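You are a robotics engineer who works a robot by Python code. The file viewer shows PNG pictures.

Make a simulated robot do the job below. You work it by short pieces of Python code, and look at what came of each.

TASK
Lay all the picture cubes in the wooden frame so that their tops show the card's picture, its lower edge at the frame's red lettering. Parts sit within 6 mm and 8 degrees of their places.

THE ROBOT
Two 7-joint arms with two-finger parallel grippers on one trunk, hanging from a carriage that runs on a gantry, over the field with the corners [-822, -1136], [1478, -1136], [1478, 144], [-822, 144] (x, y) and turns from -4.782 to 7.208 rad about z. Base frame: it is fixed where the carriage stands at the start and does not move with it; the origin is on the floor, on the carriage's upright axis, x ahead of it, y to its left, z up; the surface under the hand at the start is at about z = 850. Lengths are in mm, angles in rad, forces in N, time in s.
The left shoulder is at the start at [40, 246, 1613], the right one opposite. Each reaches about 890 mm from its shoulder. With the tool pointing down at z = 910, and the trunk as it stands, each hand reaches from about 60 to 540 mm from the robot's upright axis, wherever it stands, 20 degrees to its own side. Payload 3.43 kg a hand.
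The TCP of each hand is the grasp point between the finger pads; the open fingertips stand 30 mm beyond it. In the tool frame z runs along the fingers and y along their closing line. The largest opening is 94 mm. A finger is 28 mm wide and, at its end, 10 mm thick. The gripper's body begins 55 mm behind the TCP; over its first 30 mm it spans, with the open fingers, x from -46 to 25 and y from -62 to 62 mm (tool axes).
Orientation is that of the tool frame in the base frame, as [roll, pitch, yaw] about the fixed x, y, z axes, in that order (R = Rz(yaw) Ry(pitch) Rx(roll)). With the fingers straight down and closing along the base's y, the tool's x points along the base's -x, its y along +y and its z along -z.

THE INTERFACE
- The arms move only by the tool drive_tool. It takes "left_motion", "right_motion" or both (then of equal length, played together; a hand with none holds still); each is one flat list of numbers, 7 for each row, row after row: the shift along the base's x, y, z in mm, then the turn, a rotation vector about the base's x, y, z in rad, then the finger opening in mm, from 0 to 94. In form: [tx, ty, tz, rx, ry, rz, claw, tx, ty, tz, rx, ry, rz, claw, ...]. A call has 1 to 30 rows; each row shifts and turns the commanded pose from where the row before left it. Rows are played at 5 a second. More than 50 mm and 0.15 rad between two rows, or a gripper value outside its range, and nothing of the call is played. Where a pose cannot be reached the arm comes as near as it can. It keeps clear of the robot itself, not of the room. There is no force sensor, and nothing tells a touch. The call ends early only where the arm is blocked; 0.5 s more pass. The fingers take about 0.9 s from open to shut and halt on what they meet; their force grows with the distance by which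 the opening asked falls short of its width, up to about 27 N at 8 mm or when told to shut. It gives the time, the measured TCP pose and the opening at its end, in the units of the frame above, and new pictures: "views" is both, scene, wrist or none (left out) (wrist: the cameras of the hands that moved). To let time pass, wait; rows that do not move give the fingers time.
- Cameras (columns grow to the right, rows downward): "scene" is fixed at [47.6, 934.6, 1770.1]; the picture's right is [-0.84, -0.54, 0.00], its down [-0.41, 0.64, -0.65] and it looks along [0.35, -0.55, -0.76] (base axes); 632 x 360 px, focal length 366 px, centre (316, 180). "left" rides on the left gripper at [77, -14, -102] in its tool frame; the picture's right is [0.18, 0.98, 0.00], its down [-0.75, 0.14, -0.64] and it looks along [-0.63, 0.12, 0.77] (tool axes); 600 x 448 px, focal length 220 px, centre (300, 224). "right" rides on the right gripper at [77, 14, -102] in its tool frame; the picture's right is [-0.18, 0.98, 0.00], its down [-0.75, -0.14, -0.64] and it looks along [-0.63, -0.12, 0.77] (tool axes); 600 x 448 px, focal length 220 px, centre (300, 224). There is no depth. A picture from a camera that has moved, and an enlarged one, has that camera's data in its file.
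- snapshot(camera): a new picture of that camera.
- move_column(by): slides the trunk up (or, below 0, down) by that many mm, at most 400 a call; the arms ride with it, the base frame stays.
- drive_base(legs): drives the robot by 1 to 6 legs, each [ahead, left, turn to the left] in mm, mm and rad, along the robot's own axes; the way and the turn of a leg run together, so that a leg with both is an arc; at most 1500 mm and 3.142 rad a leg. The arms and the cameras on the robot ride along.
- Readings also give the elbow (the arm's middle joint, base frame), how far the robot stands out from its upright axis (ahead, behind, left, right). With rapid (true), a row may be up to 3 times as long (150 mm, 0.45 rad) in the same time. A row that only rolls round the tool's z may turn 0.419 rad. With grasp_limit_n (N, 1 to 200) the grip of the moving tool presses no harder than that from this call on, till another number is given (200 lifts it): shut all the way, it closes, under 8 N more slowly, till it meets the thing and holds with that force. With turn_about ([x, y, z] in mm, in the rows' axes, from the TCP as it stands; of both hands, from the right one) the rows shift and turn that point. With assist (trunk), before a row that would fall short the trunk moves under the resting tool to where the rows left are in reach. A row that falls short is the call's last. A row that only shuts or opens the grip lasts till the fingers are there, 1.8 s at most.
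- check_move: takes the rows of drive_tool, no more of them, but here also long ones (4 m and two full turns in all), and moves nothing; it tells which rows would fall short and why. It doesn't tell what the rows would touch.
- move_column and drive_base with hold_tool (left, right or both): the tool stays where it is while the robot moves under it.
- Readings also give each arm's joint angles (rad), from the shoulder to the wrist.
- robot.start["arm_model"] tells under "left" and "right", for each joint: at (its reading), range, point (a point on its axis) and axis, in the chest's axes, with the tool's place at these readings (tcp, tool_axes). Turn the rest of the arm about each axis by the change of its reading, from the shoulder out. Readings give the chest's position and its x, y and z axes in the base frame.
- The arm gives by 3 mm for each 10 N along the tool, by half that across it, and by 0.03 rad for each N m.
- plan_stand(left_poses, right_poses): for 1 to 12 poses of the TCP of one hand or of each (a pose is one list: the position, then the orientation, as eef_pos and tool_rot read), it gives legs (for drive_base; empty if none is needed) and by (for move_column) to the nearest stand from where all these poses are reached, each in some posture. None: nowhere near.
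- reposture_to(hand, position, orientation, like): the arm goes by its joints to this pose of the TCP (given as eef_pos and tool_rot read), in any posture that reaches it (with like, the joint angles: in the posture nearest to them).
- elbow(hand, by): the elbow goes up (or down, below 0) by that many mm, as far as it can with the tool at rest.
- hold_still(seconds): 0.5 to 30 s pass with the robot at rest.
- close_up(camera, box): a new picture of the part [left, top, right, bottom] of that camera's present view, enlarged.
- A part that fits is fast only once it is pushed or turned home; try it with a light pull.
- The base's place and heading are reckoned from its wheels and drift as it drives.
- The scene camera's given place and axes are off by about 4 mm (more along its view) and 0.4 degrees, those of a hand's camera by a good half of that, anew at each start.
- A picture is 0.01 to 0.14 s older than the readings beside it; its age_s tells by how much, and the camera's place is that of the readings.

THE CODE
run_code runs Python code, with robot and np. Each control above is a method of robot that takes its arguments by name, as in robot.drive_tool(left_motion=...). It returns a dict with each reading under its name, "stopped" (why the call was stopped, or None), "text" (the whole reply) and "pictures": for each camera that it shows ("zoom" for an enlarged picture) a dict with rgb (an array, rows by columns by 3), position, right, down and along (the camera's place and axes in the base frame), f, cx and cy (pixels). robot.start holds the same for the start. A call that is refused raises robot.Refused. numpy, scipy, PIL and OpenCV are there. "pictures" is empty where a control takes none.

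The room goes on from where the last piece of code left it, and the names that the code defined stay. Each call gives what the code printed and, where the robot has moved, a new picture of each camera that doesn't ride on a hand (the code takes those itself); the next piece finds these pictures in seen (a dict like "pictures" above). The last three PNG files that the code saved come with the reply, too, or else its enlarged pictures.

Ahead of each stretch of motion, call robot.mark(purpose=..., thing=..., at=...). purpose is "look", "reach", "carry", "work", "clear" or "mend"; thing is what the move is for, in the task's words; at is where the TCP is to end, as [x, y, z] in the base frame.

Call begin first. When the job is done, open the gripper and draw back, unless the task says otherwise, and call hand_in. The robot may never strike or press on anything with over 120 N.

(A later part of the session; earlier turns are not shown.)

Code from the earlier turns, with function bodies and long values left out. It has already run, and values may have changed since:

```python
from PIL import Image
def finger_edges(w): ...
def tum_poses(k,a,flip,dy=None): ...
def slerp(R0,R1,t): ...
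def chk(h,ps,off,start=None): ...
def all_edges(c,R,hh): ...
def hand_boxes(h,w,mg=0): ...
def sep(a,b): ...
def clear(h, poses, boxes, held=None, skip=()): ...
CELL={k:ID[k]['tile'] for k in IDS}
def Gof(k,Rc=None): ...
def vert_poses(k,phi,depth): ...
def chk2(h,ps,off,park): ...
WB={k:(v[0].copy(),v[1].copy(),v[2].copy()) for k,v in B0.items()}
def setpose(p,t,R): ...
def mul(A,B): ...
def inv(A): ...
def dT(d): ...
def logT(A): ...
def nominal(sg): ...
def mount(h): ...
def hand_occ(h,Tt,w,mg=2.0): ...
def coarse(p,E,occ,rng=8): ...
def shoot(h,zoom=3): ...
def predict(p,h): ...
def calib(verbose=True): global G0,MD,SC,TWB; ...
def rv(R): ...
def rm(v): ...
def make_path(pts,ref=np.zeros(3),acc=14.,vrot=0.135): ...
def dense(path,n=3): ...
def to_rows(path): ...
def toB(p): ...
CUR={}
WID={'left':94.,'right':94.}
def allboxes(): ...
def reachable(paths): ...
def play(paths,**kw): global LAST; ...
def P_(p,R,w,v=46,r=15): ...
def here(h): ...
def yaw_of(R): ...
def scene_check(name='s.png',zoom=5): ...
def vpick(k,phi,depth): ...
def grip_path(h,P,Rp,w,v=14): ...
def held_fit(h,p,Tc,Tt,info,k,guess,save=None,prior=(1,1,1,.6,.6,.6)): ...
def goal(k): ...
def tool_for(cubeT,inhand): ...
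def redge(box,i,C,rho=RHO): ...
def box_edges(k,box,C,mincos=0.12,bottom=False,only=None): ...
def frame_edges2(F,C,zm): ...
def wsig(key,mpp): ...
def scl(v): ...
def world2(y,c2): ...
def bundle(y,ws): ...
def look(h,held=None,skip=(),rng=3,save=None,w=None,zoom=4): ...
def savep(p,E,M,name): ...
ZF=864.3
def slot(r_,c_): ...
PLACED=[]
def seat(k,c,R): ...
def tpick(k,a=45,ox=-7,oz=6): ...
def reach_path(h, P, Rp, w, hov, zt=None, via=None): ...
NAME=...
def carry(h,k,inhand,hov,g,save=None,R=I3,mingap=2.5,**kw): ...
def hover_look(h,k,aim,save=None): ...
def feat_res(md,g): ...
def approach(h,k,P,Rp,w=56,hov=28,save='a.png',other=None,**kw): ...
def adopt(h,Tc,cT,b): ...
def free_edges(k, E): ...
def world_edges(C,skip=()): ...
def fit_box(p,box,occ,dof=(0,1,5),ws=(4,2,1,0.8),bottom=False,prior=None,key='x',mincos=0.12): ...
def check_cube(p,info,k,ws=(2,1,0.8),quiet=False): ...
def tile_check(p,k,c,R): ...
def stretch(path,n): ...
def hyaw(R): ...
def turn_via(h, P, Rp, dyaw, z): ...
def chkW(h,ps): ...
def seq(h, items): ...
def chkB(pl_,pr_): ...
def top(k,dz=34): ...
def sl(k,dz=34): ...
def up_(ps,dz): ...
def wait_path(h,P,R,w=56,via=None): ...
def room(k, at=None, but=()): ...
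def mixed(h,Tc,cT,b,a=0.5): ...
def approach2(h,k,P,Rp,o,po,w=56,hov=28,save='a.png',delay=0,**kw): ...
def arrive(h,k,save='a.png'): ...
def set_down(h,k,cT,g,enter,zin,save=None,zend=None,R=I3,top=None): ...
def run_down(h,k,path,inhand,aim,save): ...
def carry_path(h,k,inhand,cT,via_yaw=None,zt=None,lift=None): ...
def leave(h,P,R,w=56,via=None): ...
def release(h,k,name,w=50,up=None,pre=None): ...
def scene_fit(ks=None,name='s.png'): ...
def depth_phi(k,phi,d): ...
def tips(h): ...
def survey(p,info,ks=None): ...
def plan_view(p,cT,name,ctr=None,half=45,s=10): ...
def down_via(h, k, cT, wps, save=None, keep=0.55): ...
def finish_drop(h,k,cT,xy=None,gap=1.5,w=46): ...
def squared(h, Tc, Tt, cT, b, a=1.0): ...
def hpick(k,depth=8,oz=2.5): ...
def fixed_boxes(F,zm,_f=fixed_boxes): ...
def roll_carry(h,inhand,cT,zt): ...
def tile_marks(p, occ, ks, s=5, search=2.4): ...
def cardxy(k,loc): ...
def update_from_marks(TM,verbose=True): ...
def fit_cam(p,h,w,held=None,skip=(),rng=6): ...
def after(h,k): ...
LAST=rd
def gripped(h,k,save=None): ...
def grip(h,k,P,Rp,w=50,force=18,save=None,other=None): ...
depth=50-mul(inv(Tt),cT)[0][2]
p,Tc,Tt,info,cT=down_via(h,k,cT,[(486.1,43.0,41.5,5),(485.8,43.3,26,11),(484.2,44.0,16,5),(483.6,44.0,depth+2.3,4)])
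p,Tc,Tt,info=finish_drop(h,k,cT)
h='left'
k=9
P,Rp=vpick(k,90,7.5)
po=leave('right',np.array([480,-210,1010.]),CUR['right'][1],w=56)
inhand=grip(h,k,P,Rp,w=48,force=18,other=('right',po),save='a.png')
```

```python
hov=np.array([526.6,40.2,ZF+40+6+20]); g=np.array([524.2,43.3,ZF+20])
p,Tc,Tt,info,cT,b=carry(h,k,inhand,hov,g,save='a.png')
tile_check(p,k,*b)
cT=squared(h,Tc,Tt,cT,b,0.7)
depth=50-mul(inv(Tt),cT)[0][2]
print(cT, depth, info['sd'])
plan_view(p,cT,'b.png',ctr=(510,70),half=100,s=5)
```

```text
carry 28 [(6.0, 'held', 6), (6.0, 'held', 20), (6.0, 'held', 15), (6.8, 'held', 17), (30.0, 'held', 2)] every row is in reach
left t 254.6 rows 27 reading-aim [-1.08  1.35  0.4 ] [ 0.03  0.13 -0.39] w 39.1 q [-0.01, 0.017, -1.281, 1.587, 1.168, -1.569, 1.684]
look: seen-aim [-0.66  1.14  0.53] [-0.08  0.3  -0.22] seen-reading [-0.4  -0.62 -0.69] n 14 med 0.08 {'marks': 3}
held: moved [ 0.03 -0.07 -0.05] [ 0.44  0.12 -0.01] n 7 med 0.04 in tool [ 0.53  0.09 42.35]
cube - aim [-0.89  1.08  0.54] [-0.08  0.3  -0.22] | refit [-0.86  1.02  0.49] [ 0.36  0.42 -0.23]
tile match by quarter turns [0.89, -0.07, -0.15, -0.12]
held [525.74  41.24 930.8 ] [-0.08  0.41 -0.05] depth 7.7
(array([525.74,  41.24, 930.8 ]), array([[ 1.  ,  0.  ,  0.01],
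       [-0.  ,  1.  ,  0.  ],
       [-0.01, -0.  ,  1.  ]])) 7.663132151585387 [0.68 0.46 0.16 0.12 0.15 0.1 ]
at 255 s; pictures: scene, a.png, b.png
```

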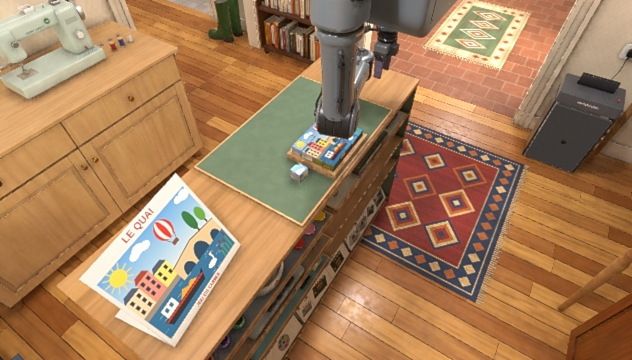

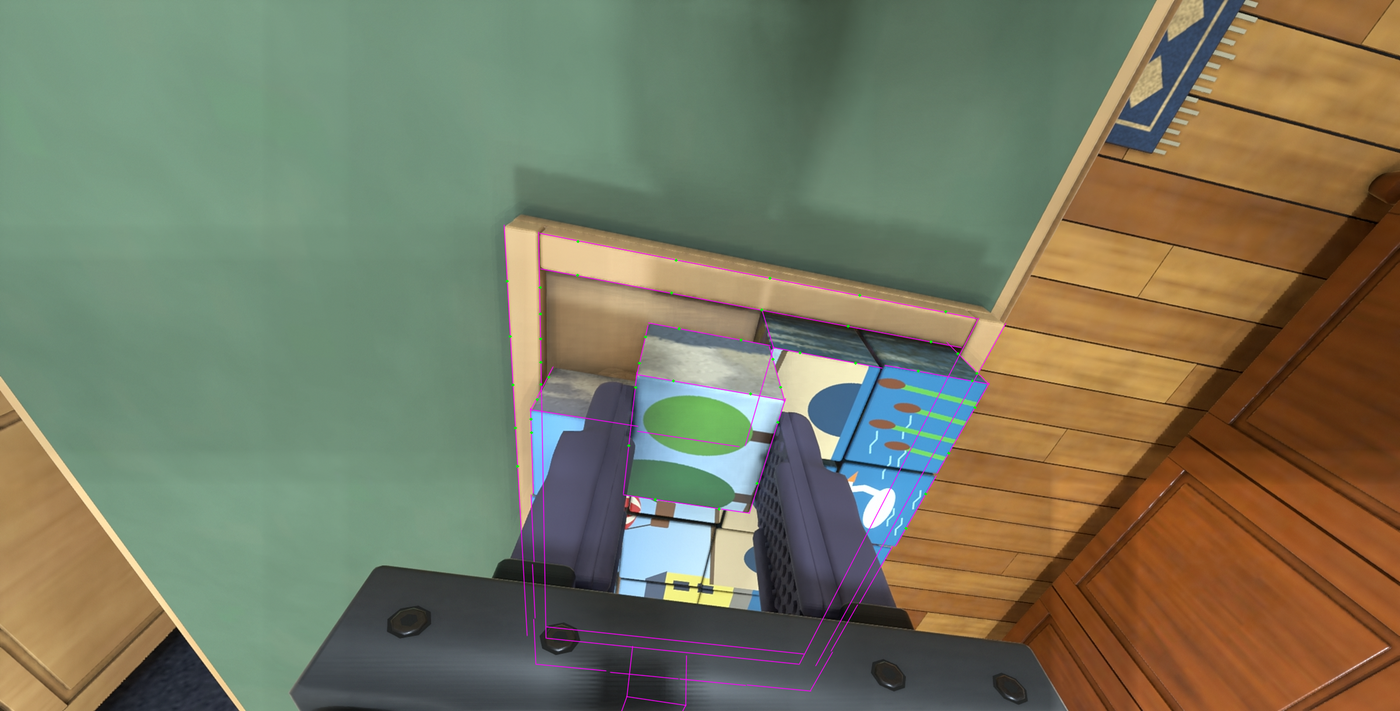

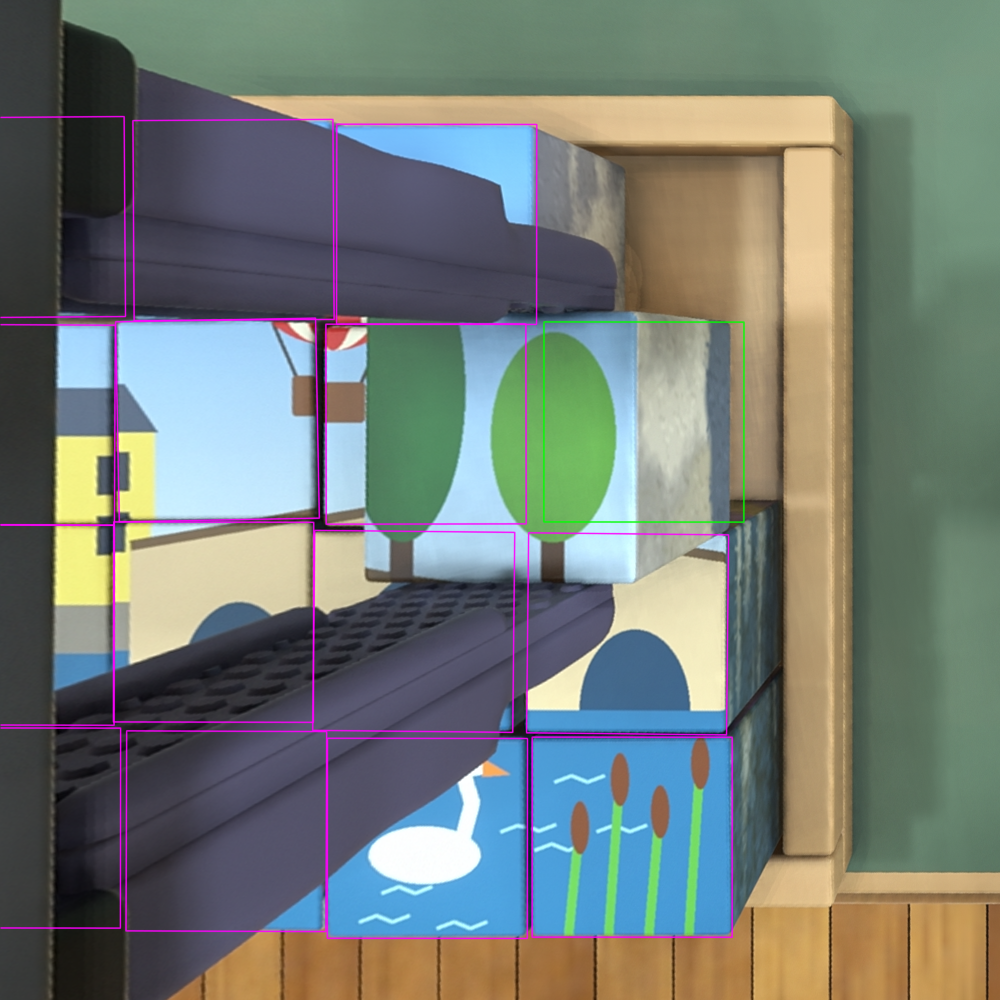

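```python
p,Tc,Tt,info,cT=down_via(h,k,cT,[(526,40.8,41.5,5),(525.7,40.9,29,10),(523.9,43.6,16.5,5),(523.8,43.5,depth+2.3,4)])
print(cT[0], tips(h))
plan_view(p,cT,'b.png',ctr=(510,70),half=100,s=5)
```

```text
down 9 [(0.3, 'held', 15), (0.4, 'held', 20), (1.1, 'held', 6), (1.9, 'held', 'fR'), (3.5, 'held', 17), (7.2, 'tip-1', 6), (7.2, 'tip1', 6), (9.8, 'held', 'floor')] every row is in reach
left t 256.5 rows 8 reading-aim [ 1.13 -0.98 -1.09] [ 0.23 -0.05 -0.17] w 39.1 q [-0.152, -0.058, -1.086, 1.489, 1.025, -1.386, 1.635]
look: seen-aim [ 0.66  0.46 -0.26] [ 0.09 -0.23  0.01] seen-reading [-0.74  1.07 -0.5 ] n 12 med 0.10 {'20': 0.62, 'marks': 2}
cube - aim [ 0.84  0.52 -0.27] [ 0.    0.18 -0.04]
[524.64  44.02 894.  ] 1.9285534650358613
at 257 s; pictures: scene, b.png
```

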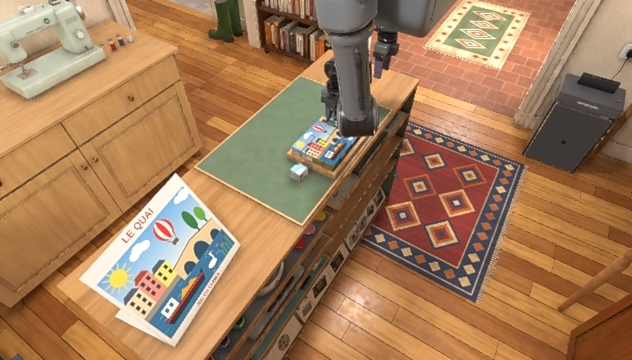

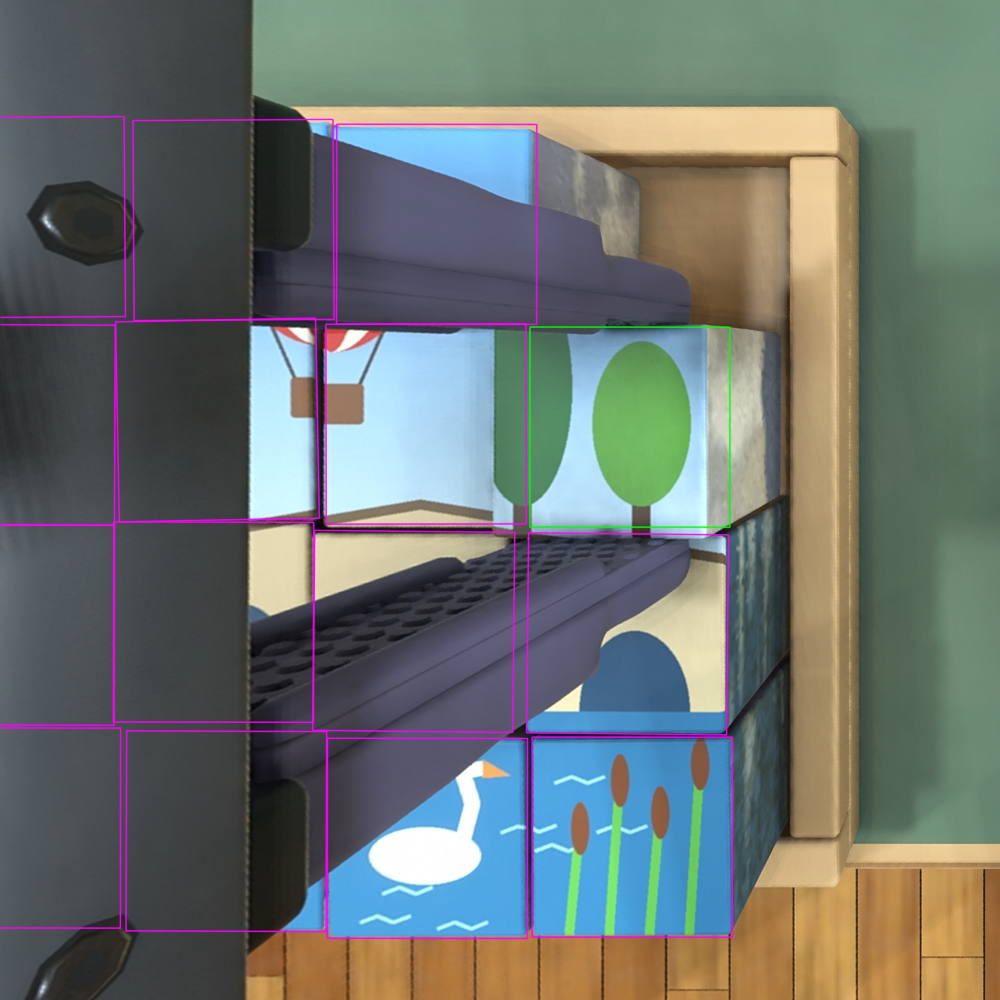

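```python
p,Tc,Tt,info=finish_drop(h,k,cT,(524.0,43.7))
plan_view(p,None,'b.png',ctr=(520,70),half=90,s=6)
lo,hi=room(3)
P,Rp=vpick(3,-90,7.5); print(P,Rp, NAME[3], CELL[3])
```

```text
release [(1.6, 'tip1', 15), (2.9, 'tip1', 9), (3.1, 'tip-1', 9)]
left t 258.2 rows 5 reading-aim [-0.6  -0.11 -0.02] [ 0.03  0.07 -0.18] w 46.1 q [-0.124, -0.035, -1.136, 1.52, 1.075, -1.428, 1.634]
look: seen-aim [-0.42  0.47 -0.07] [-0.05 -0.04 -0.01] seen-reading [-0.04  0.18 -1.29] n 12 med 0.07 {'marks': 3}
  9 (1, 4) [523.97  43.43] yaw -0.47 shift [-0.03 -0.27] off grid [-1.28  1.31] marks 4
room x 564.1..567.0 [9, 'wall']  y 41.6..42.6 ['wall', 20]
[514.8  288.84 916.9 ] [[-0.1  -0.99  0.  ]
 [-0.99  0.1   0.  ]
 [ 0.    0.   -1.  ]] right cloud (0, 4)
at 258 s; pictures: scene, b.png
```

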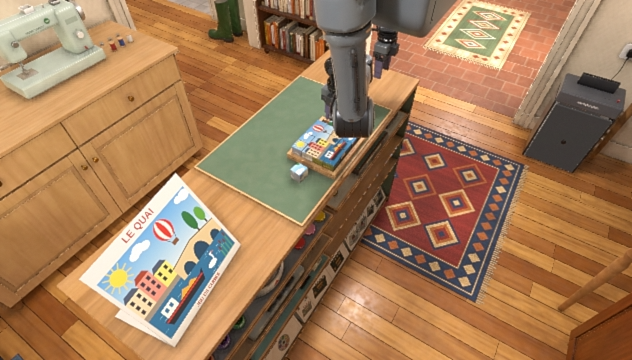

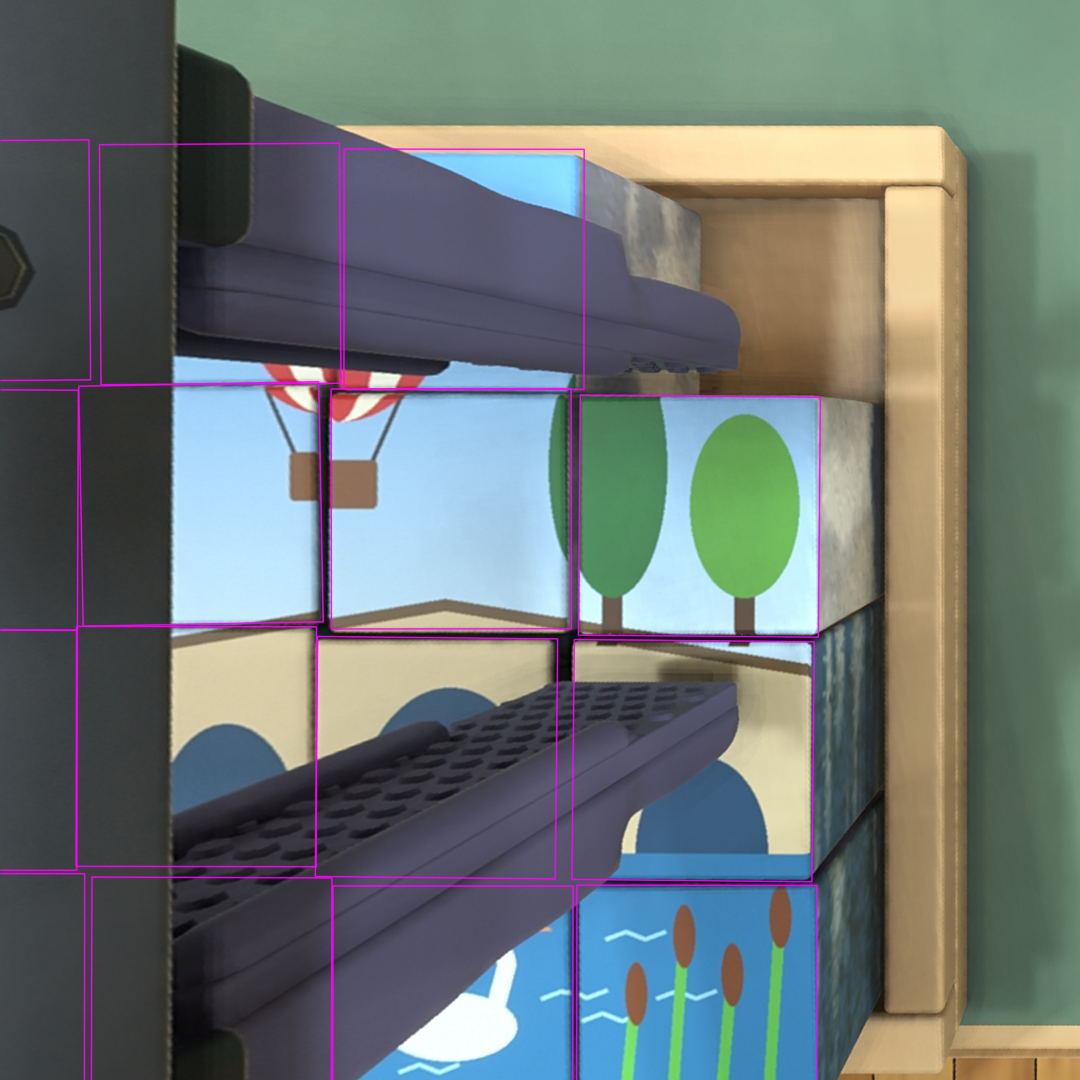

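```python
k=3
approach(h,k,P,Rp,w=54,hov=24,zt=ZF+40+20)
```

```text
reach 11 [(11.9, 'tip-1', 20), (12.0, 'tip1', 17), (12.0, 'tip1', 15), (12.0, 'tip1', 9), (12.2, 'tip-1', 9)] every row is in reach
left t 260.5 rows 10 reading-aim [-0.22 -1.42  1.39] [ 0.26 -0.01 -0.03] w 54.4 q [-0.628, 0.042, -0.312, 1.965, 0.62, -1.304, 1.148]
look: seen-aim [ 0.48 -1.47  1.02] [ 0.36 -0.03  0.25] seen-reading [ 0.24 -0.15 -0.61] n 20 med 0.06 {'marks': 7}
cube 3 shift [0.07 0.19] yaw 0.07 n 6 of 6 med 0.06 sd [0.09 0.11 0.37]
at 261 s; pictures: scene, a.png
```

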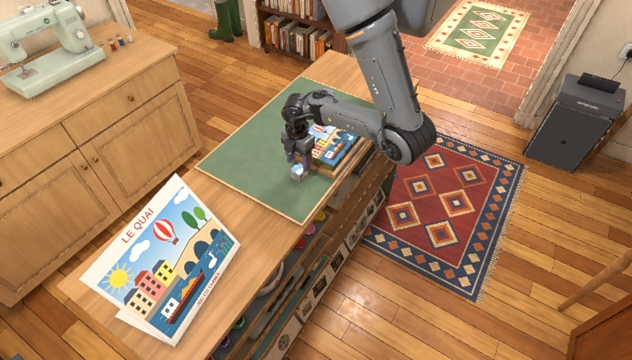

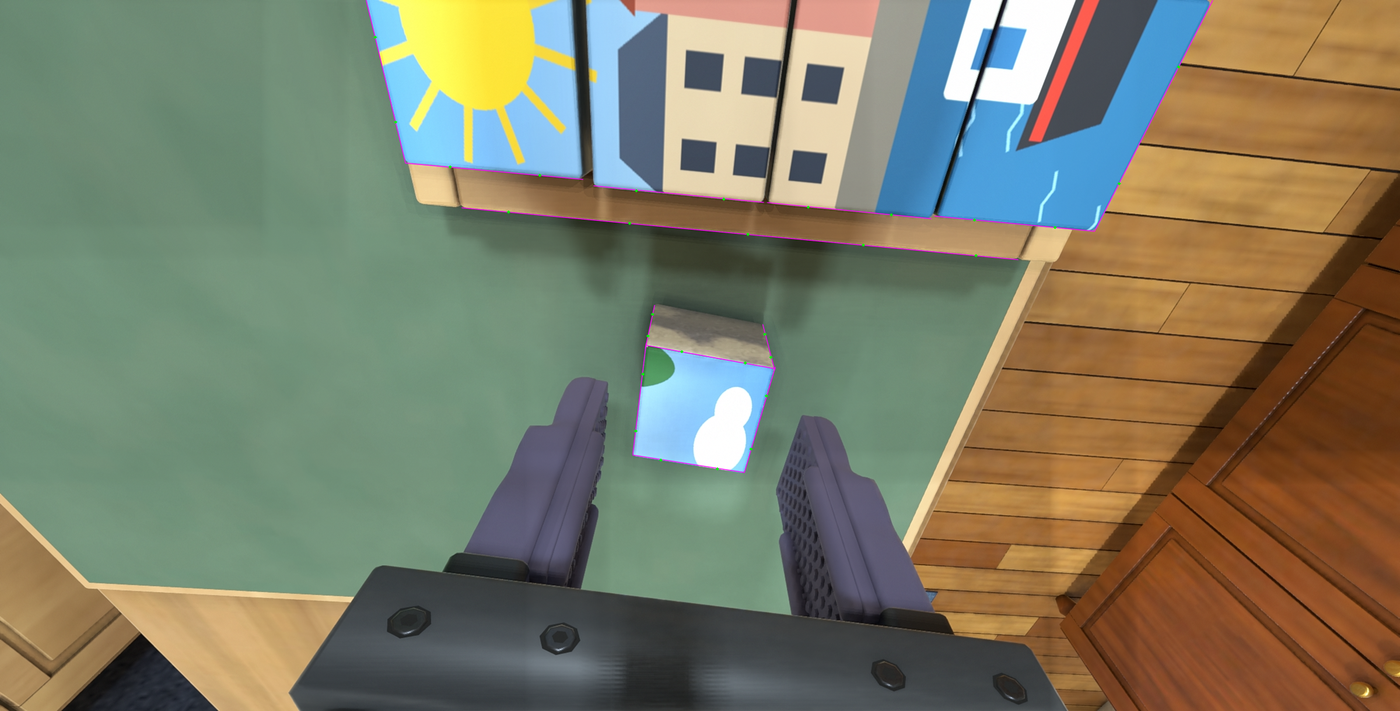

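```python
P,Rp=vpick(k,-90,7.5)
inhand=grip(h,k,P,Rp,w=48,force=18)
assert abs(inhand[0][2]-42.5)<1.8 and np.abs(inhand[0][:2]).max()<2
hov=np.array([568.0,39.5,ZF+40+6+20]); g=np.array([565.5,42.8,ZF+20])
p,Tc,Tt,info,cT,b=carry(h,k,inhand,hov,g,save='a.png')
tile_check(p,k,*b)
cT=squared(h,Tc,Tt,cT,b,0.7)
depth=50-mul(inv(Tt),cT)[0][2]
print(cT, depth, info['sd'])
plan_view(p,cT,'b.png',ctr=(540,80),half=85,s=6)
```

```text
grip [(4.0, 'tip-1', 3), (4.0, 'tip1', 3), (18.5, 'fin-1', 3), (18.5, 'fin1', 3)]
left t 262.8 rows 5 reading-aim [ 0.43 -0.63 -0.31] [-0.2  -0.03 -0.16] w 39.0 q [-0.63, -0.054, -0.211, 1.885, 0.51, -1.23, 1.126]
look: seen-aim [ 0.02 -0.47 -0.16] [-0.12 -0.12  0.04] seen-reading [ 0.12 -0.51  1.05] n 14 med 0.04 {'marks': 7}
gripped: cube moved [0.06 0.08] -0.21 n 7 med 0.04 in tool [-0.63  0.11 42.34] width 39.0
carry 30 [(6.0, 'held', 6), (6.0, 'held', 20), (6.0, 'held', 9), (28.0, 'held', 'fL'), (30.0, 'held', 1), (30.0, 'held', 14)] every row is in reach
left t 269.0 rows 29 reading-aim [-0.37  0.35 -1.72] [-0.25  0.06 -0.11] w 39.3 q [-0.037, 0.045, -0.888, 1.623, -0.414, -1.564, -0.26]
look: seen-aim [ 0.72  0.41 -0.9 ] [-0.21  0.27 -0.16] seen-reading [-1.07  0.26 -0.  ] n 31 med 0.11 {'20': 0.51, 'marks': 22}
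held: moved [-0.08  0.12  0.1 ] [-0.43 -0.08 -0.04] n 6 med 0.05 in tool [-0.51  0.03 42.24]
cube - aim [ 0.52  0.26 -0.9 ] [-0.21  0.27 -0.16] | refit [ 0.44  0.38 -0.8 ] [-0.64  0.19 -0.2 ]
tile match by quarter turns [0.85, 0.28, -0.45, -0.25]
held [568.46  39.84 929.47] [-0.21  0.4   0.09] depth 7.7
(array([568.46,  39.84, 929.47]), array([[ 1.  , -0.  ,  0.01],
       [ 0.  ,  1.  ,  0.  ],
       [-0.01, -0.  ,  1.  ]])) 7.727191698161732 [0.37 0.42 0.29 0.14 0.1  0.07]
at 269 s; pictures: scene, a.png, b.png
```

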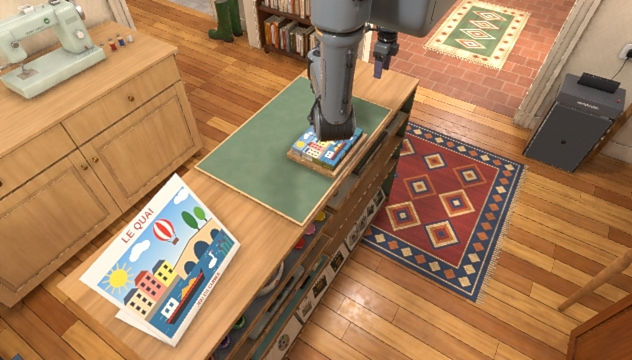

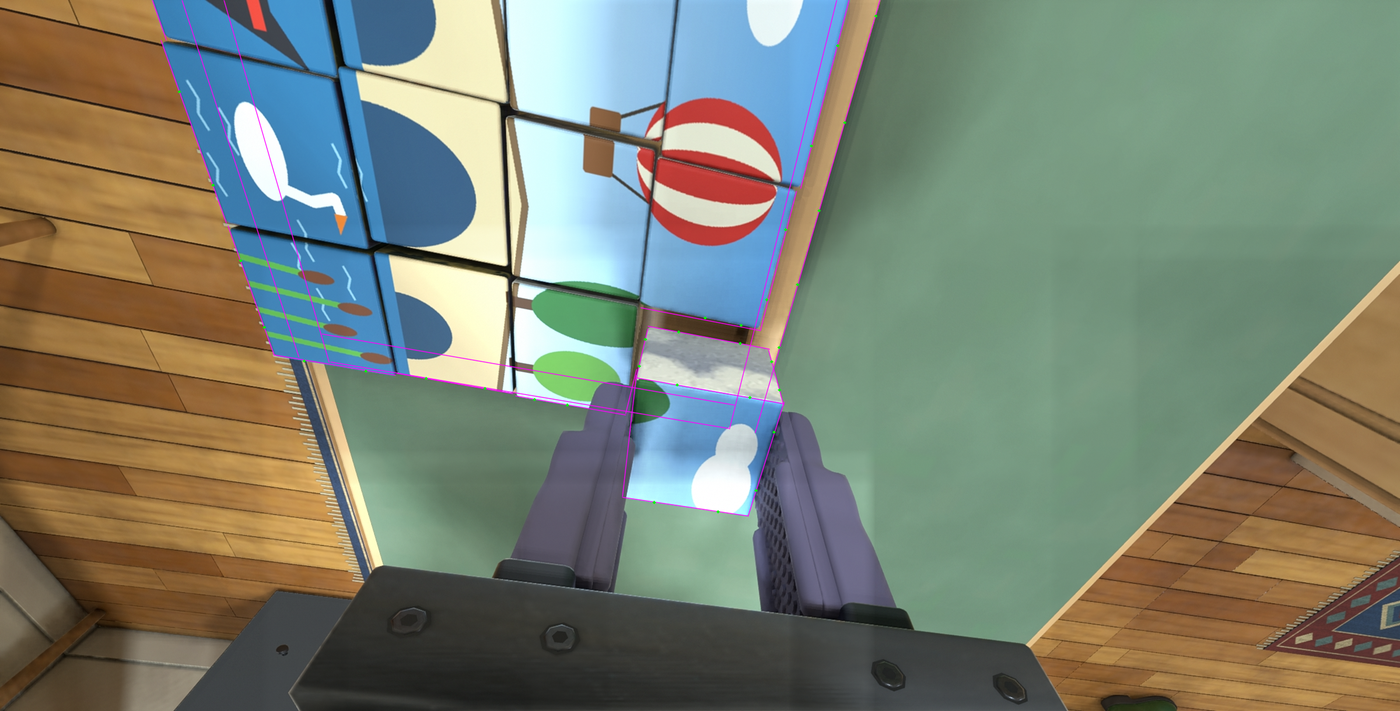

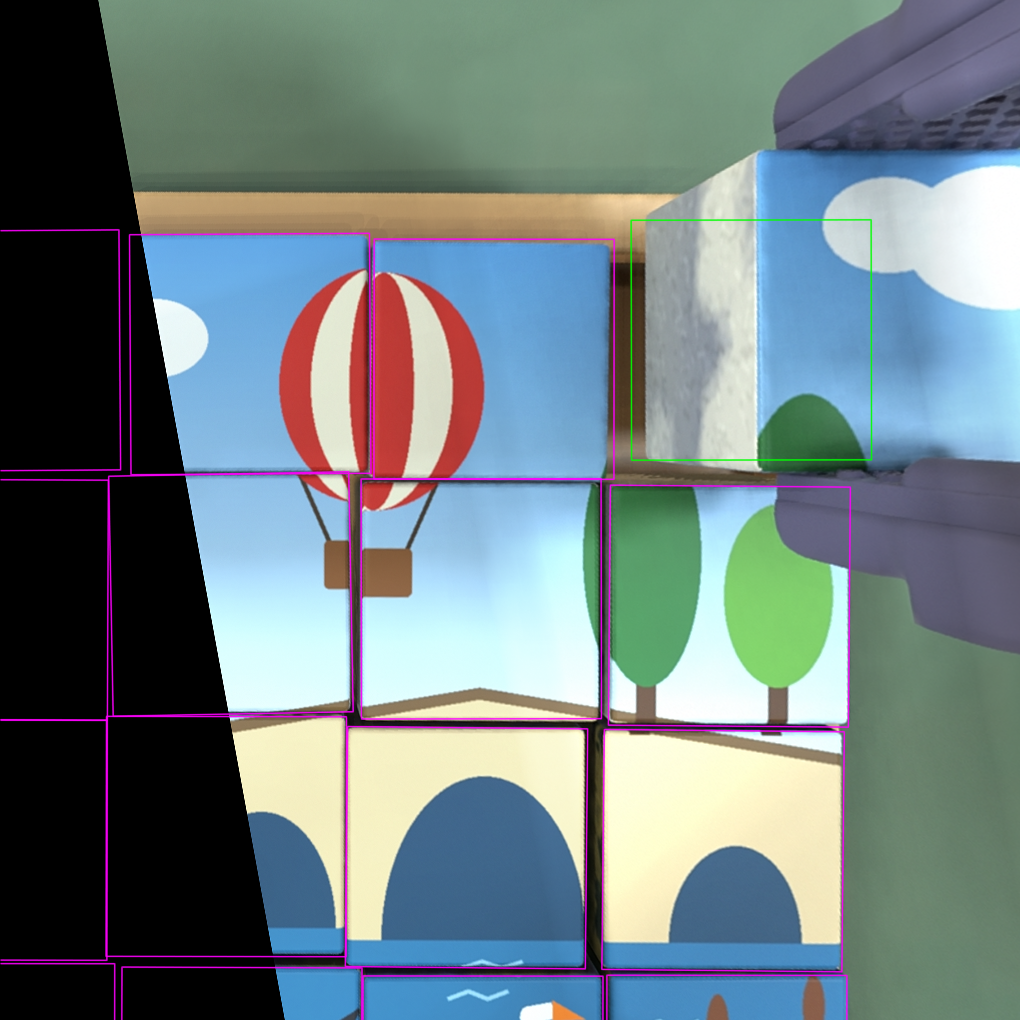

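```python
WB[20]=(WB[20][0]+[-0.3,0.6,0],)+tuple(WB[20][1:])
p,Tc,Tt,info,cT=down_via(h,k,cT,[(568.2,39.9,41,5),(567.7,40.2,27,11),(565.2,43.1,16,5),(565.2,43.1,depth+2.3,4)])
print(cT[0], tips(h))
plan_view(p,cT,'b.png',ctr=(540,80),half=85,s=6)
```

```text
down 9 [(0.1, 'held', 20), (0.9, 'held', 9), (1.4, 'held', 'fR'), (1.7, 'held', 6), (1.9, 'held', 'fF'), (5.6, 'tip-1', 20), (5.6, 'tip1', 20), (9.5, 'tip-1', 6)] every row is in reach
left t 271.0 rows 8 reading-aim [-2.12 -0.13 -0.78] [-0.04 -0.21  0.05] w 39.3 q [-0.002, 0.07, -0.942, 1.525, -0.387, -1.459, -0.236]
look: seen-aim [-1.21  0.11  0.05] [-0.11  0.01  0.11] seen-reading [ 0.05  0.33 -0.97] n 26 med 0.06 {'marks': 19}
cube - aim [-1.21  0.04  0.05] [-0.31  0.4   0.2 ]
[563.99  43.14 894.37] 2.1198619218168915
at 271 s; pictures: scene, b.png
```

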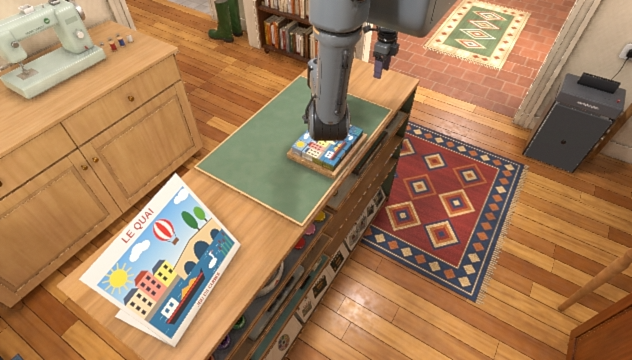

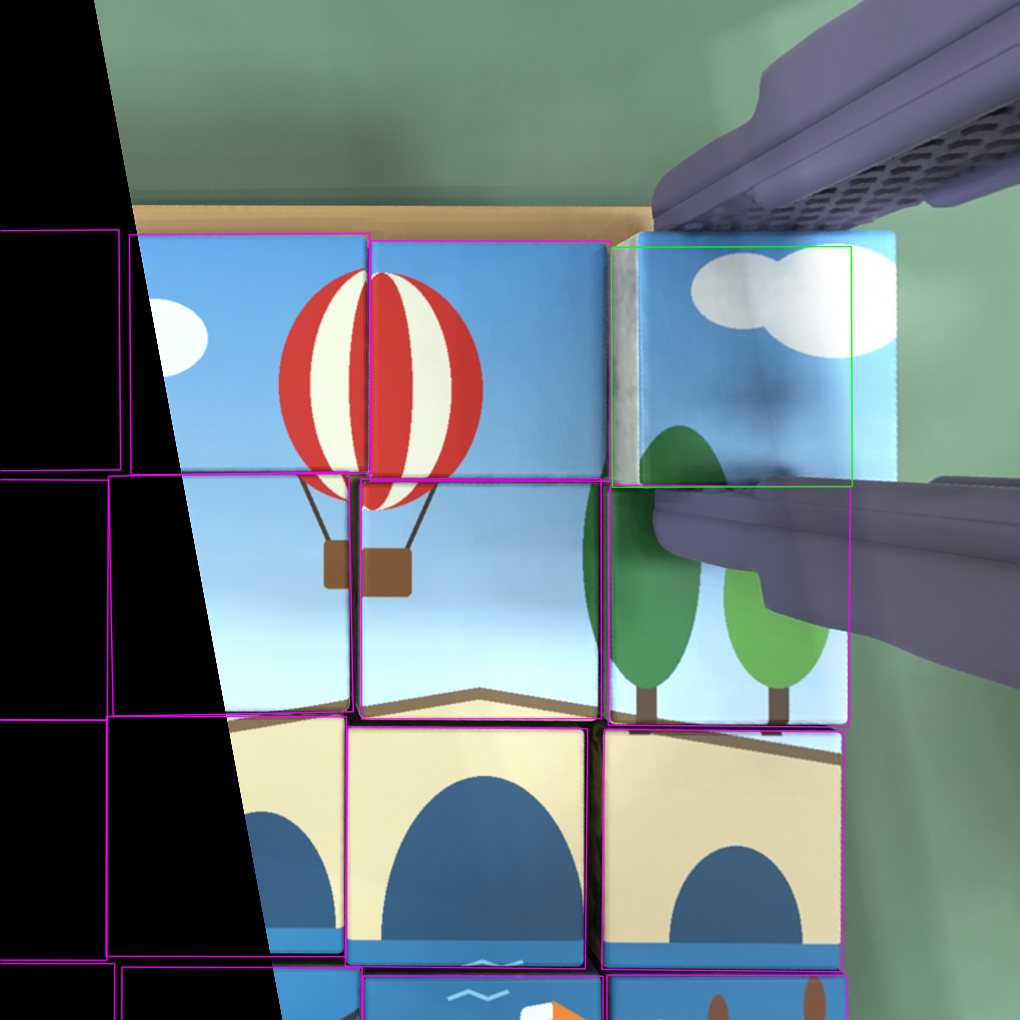

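```python
p,Tc,Tt,info=finish_drop(h,k,cT,(565.0,42.9))
plan_view(p,None,'b.png',ctr=(540,80),half=85,s=6)
b3,i3=fit_box(p,WB[3],{j:v for j,v in info['occ'].items() if j!=3},ws=(1.3,0.8,0.7),key=3)
print(b3,i3['n'],i3['med'])
```

```text
release [(1.8, 'tip-1', 9), (3.0, 'tip-1', 3), (3.0, 'tip1', 3)]
left t 272.7 rows 5 reading-aim [-0.42 -1.71  0.37] [ 0.35 -0.04 -0.06] w 46.2 q [-0.012, 0.059, -0.923, 1.55, -0.398, -1.496, -0.243]
look: seen-aim [-0.12 -0.35 -0.17] [ 0.42  0.13 -0.11] seen-reading [-0.11  0.05 -1.14] n 26 med 0.07 {'marks': 19}
  3 (0, 4) [564.55  42.98] yaw -0.13 shift [-0.45  0.08] off grid [-1.8   0.85] marks 3
(array([564.44,  43.48, 884.3 ]), array([[ 1., -0.,  0.],
       [ 0.,  1.,  0.],
       [ 0.,  0.,  1.]]), array([20., 20., 20.])) 2 0.0011093676378298933
at 273 s; pictures: scene, b.png
```

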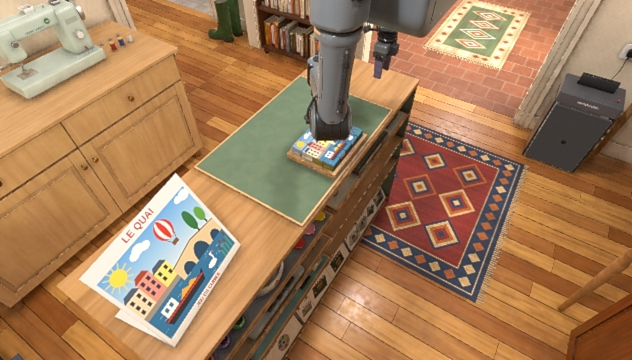

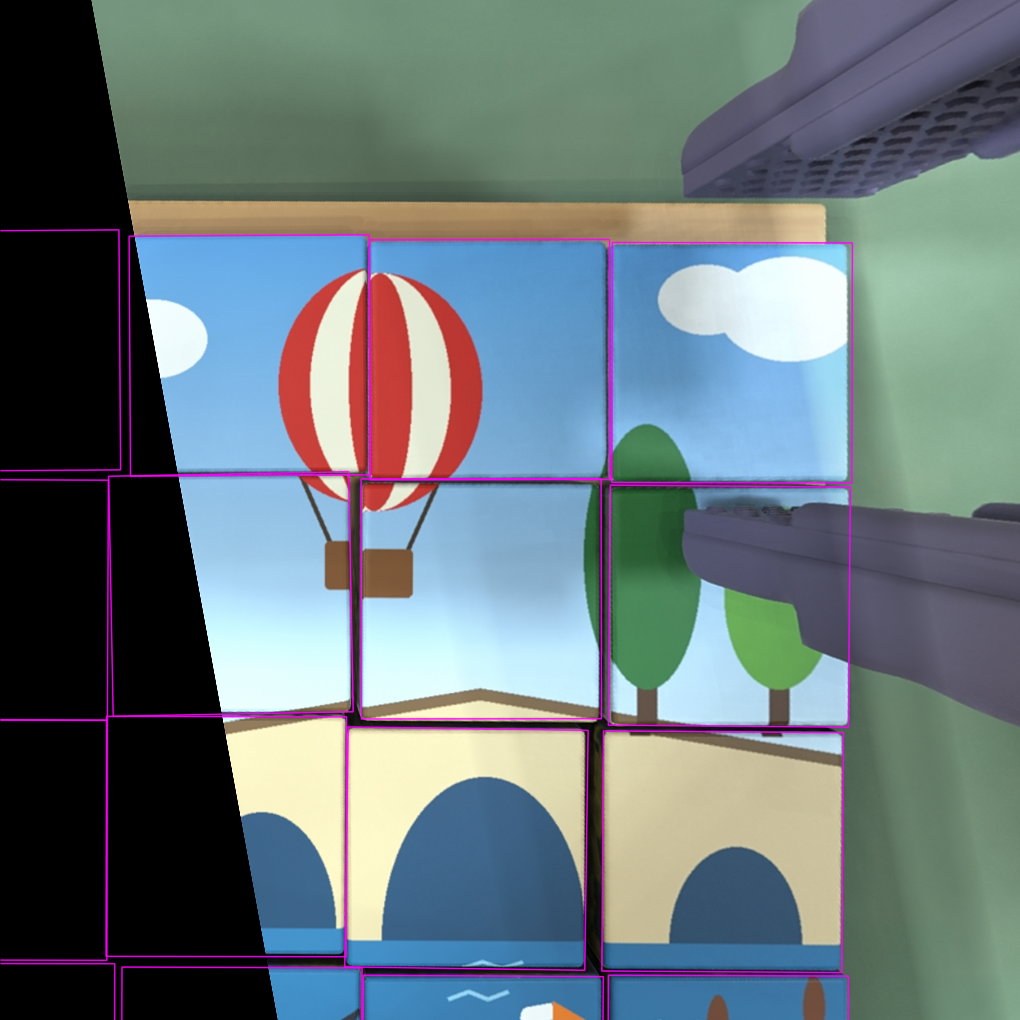

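```python
Pend=np.array([505,215,1100.])
po=leave('left',Pend,CUR['left'][1],w=85)
txt=reachable({'left':po});print(len(po),txt,clear('left',dense(po),allboxes())[:3])
assert txt=='every row is in reach'
robot.mark(purpose='clear',thing='picture cubes in the frame',at=toB(Pend))
play({'left':po})
p,Tc,Tt,info=look('left',rng=2,save='a.png');CUR['left']=Tt
TM=tile_marks(p,info['occ'],PLACED);update_from_marks(TM,False)
for j in sorted(PLACED,key=lambda j:CELL[j]):
    d=(WB[j][0]-slot(*CELL[j]))[:2]
    print(j,CELL[j],NAME[j],'off',d,'%.1f'%np.linalg.norm(d),'yaw %.2f'%yaw_of(WB[j][1]),'marks',sum(m[0]==j for m in TM))
print(len(PLACED))
plan_view(p,None,'b.png',ctr=(504.7,124.3),half=125,s=4)
```

```text
11 every row is in reach [(11.6, 'tip1', 3), (11.8, 'tip1', 20), (12.0, 'tip-1', 9)]
left t 275.1 rows 10 reading-aim [ 1.49 -0.6   0.12] [-0.07 -0.18  0.05] w 84.9 q [-0.604, 0.138, -0.394, 2.396, -0.48, -1.824, -0.695]
look: seen-aim [0.19 0.14 0.32] [ 0.07 -0.22  0.16] seen-reading [ 0.24 -0.78 -0.04] n 80 med 0.17 {'1': 0.51, '14': 0.44, 'fL': 0.34, 'marks': 59}
5 (0, 0) sun off [ 0.72 -0.67] 1.0 yaw 0.14 marks 4
4 (0, 1) left cloud off [ 0.2  -0.42] 0.5 yaw 0.06 marks 4
2 (0, 2) cloud and balloon off [-0.48 -0.69] 0.8 yaw -0.14 marks 3
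20 (0, 3) balloon off [-1.27  0.31] 1.3 yaw 0.11 marks 2
3 (0, 4) right cloud off [-1.82  1.09] 2.1 yaw 0.29 marks 3
14 (1, 0) beige house off [-0.65  0.43] 0.8 yaw -0.17 marks 4
10 (1, 1) pink and yellow house off [-0.28  1.52] 1.5 yaw -0.33 marks 4
18 (1, 2) basket and sky off [0.6  2.06] 2.1 yaw 0.36 marks 2
6 (1, 3) basket and bridge top off [-0.06  1.56] 1.6 yaw 0.08 marks 1
9 (1, 4) trees off [-1.6   1.02] 1.9 yaw -0.11 marks 4
1 (2, 0) beige house foot off [-0.36  0.46] 0.6 yaw -0.03 marks 3
8 (2, 1) pink and yellow house foot off [0.8  1.66] 1.8 yaw -0.09 marks 4
7 (2, 2) left arch off [1.32 2.87] 3.2 yaw -0.33 marks 4
17 (2, 3) middle arch off [-0.74  4.  ] 4.1 yaw -0.47 marks 3
15 (2, 4) right arch off [-1.12  2.51] 2.7 yaw -0.21 marks 3
11 (3, 0) boat stern off [ 0.28 -0.17] 0.3 yaw -0.00 marks 3
13 (3, 1) boat middle off [1.35 0.43] 1.4 yaw -0.05 marks 2
19 (3, 2) boat bow off [0.75 0.39] 0.8 yaw -0.30 marks 2
16 (3, 3) swan off [-0.64  1.38] 1.5 yaw -0.22 marks 2
12 (3, 4) reeds off [-0.52  1.52] 1.6 yaw 0.04 marks 2
20
at 275 s; pictures: scene, a.png, b.png
```

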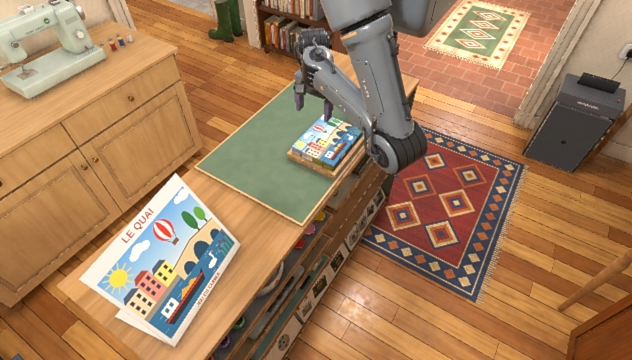

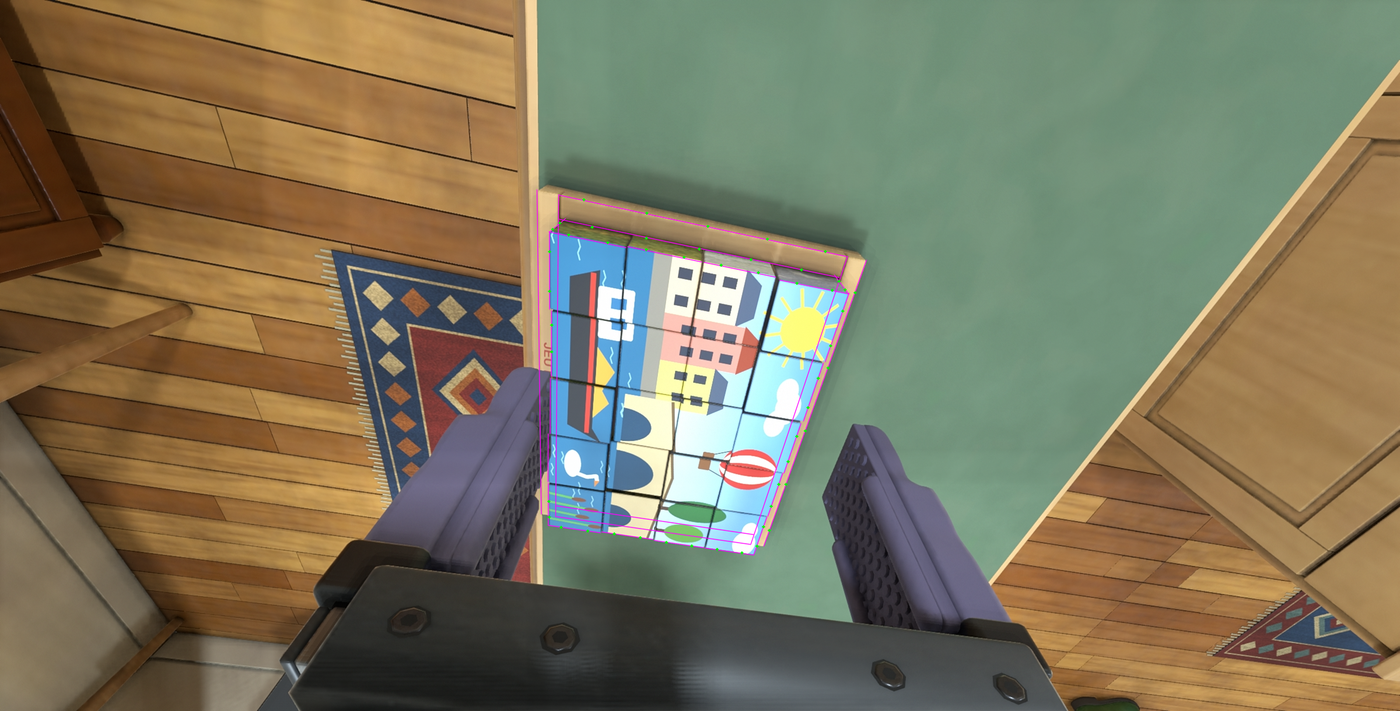

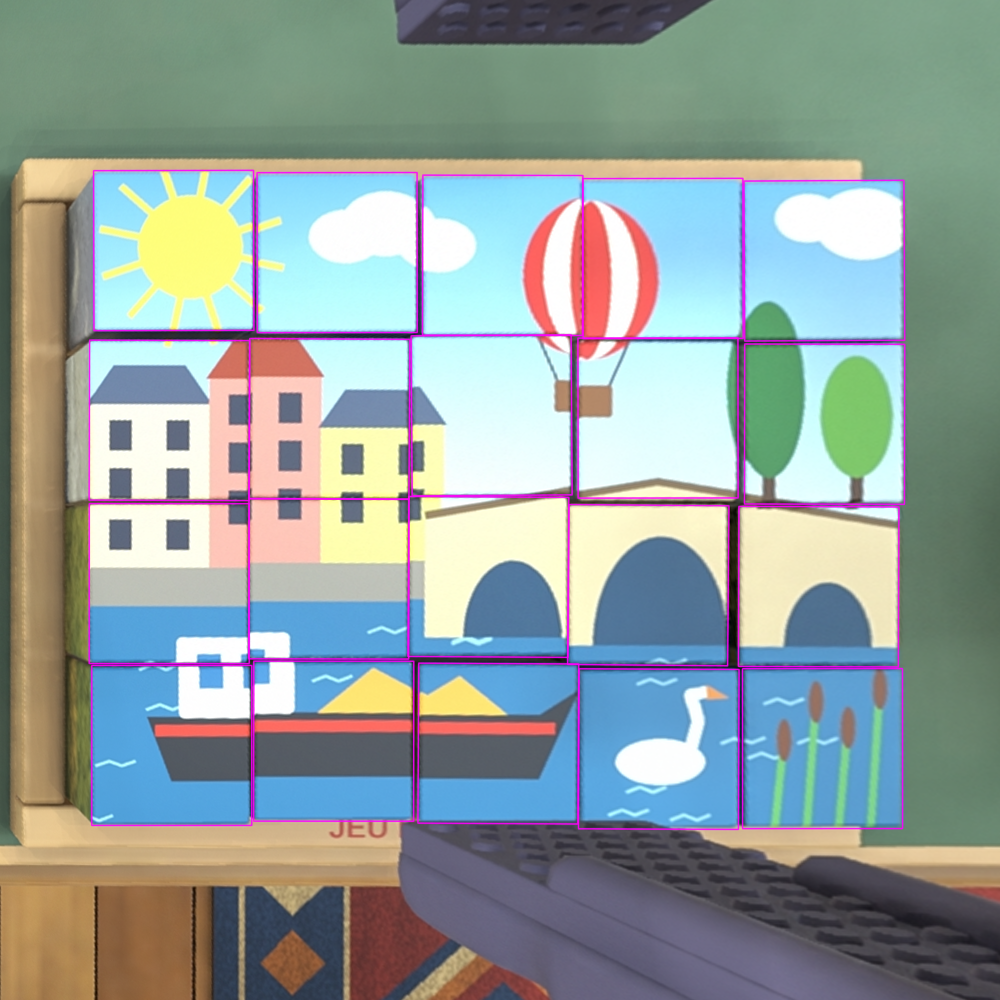

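```python
z=robot.close_up(camera='scene',box=[60,160,300,352])['pictures']['zoom']['rgb']
Image.fromarray(z).save('a.png')
z=robot.close_up(camera='scene',box=[275,105,380,185])['pictures']['zoom']['rgb']
Image.fromarray(z).save('b.png')
r=robot.snapshot(camera='right')
Image.fromarray(r['pictures']['right']['rgb']).resize((1200,896),Image.LANCZOS).save('c.png')
print(LAST['left_width'],LAST['right_width'])
```

```text
84.9 56.0
at 275 s; pictures: a.png, b.png, c.png
```

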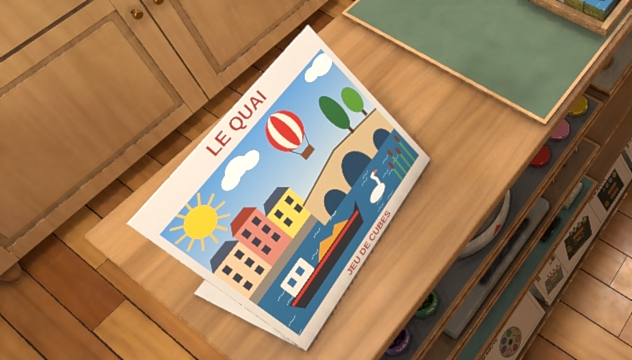

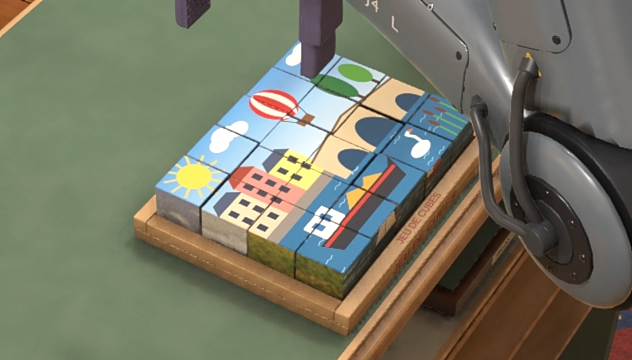

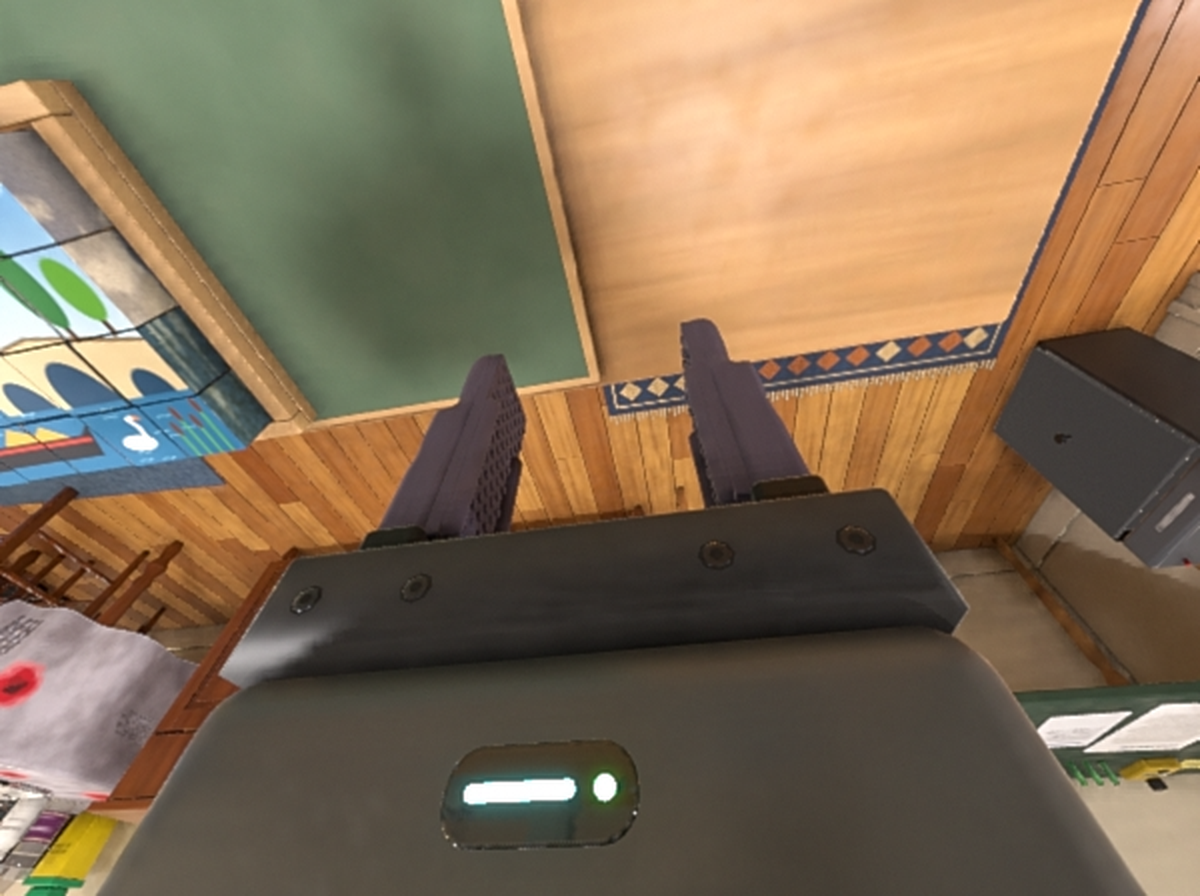

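Request:
hand_in()

```text
Handed in.
```

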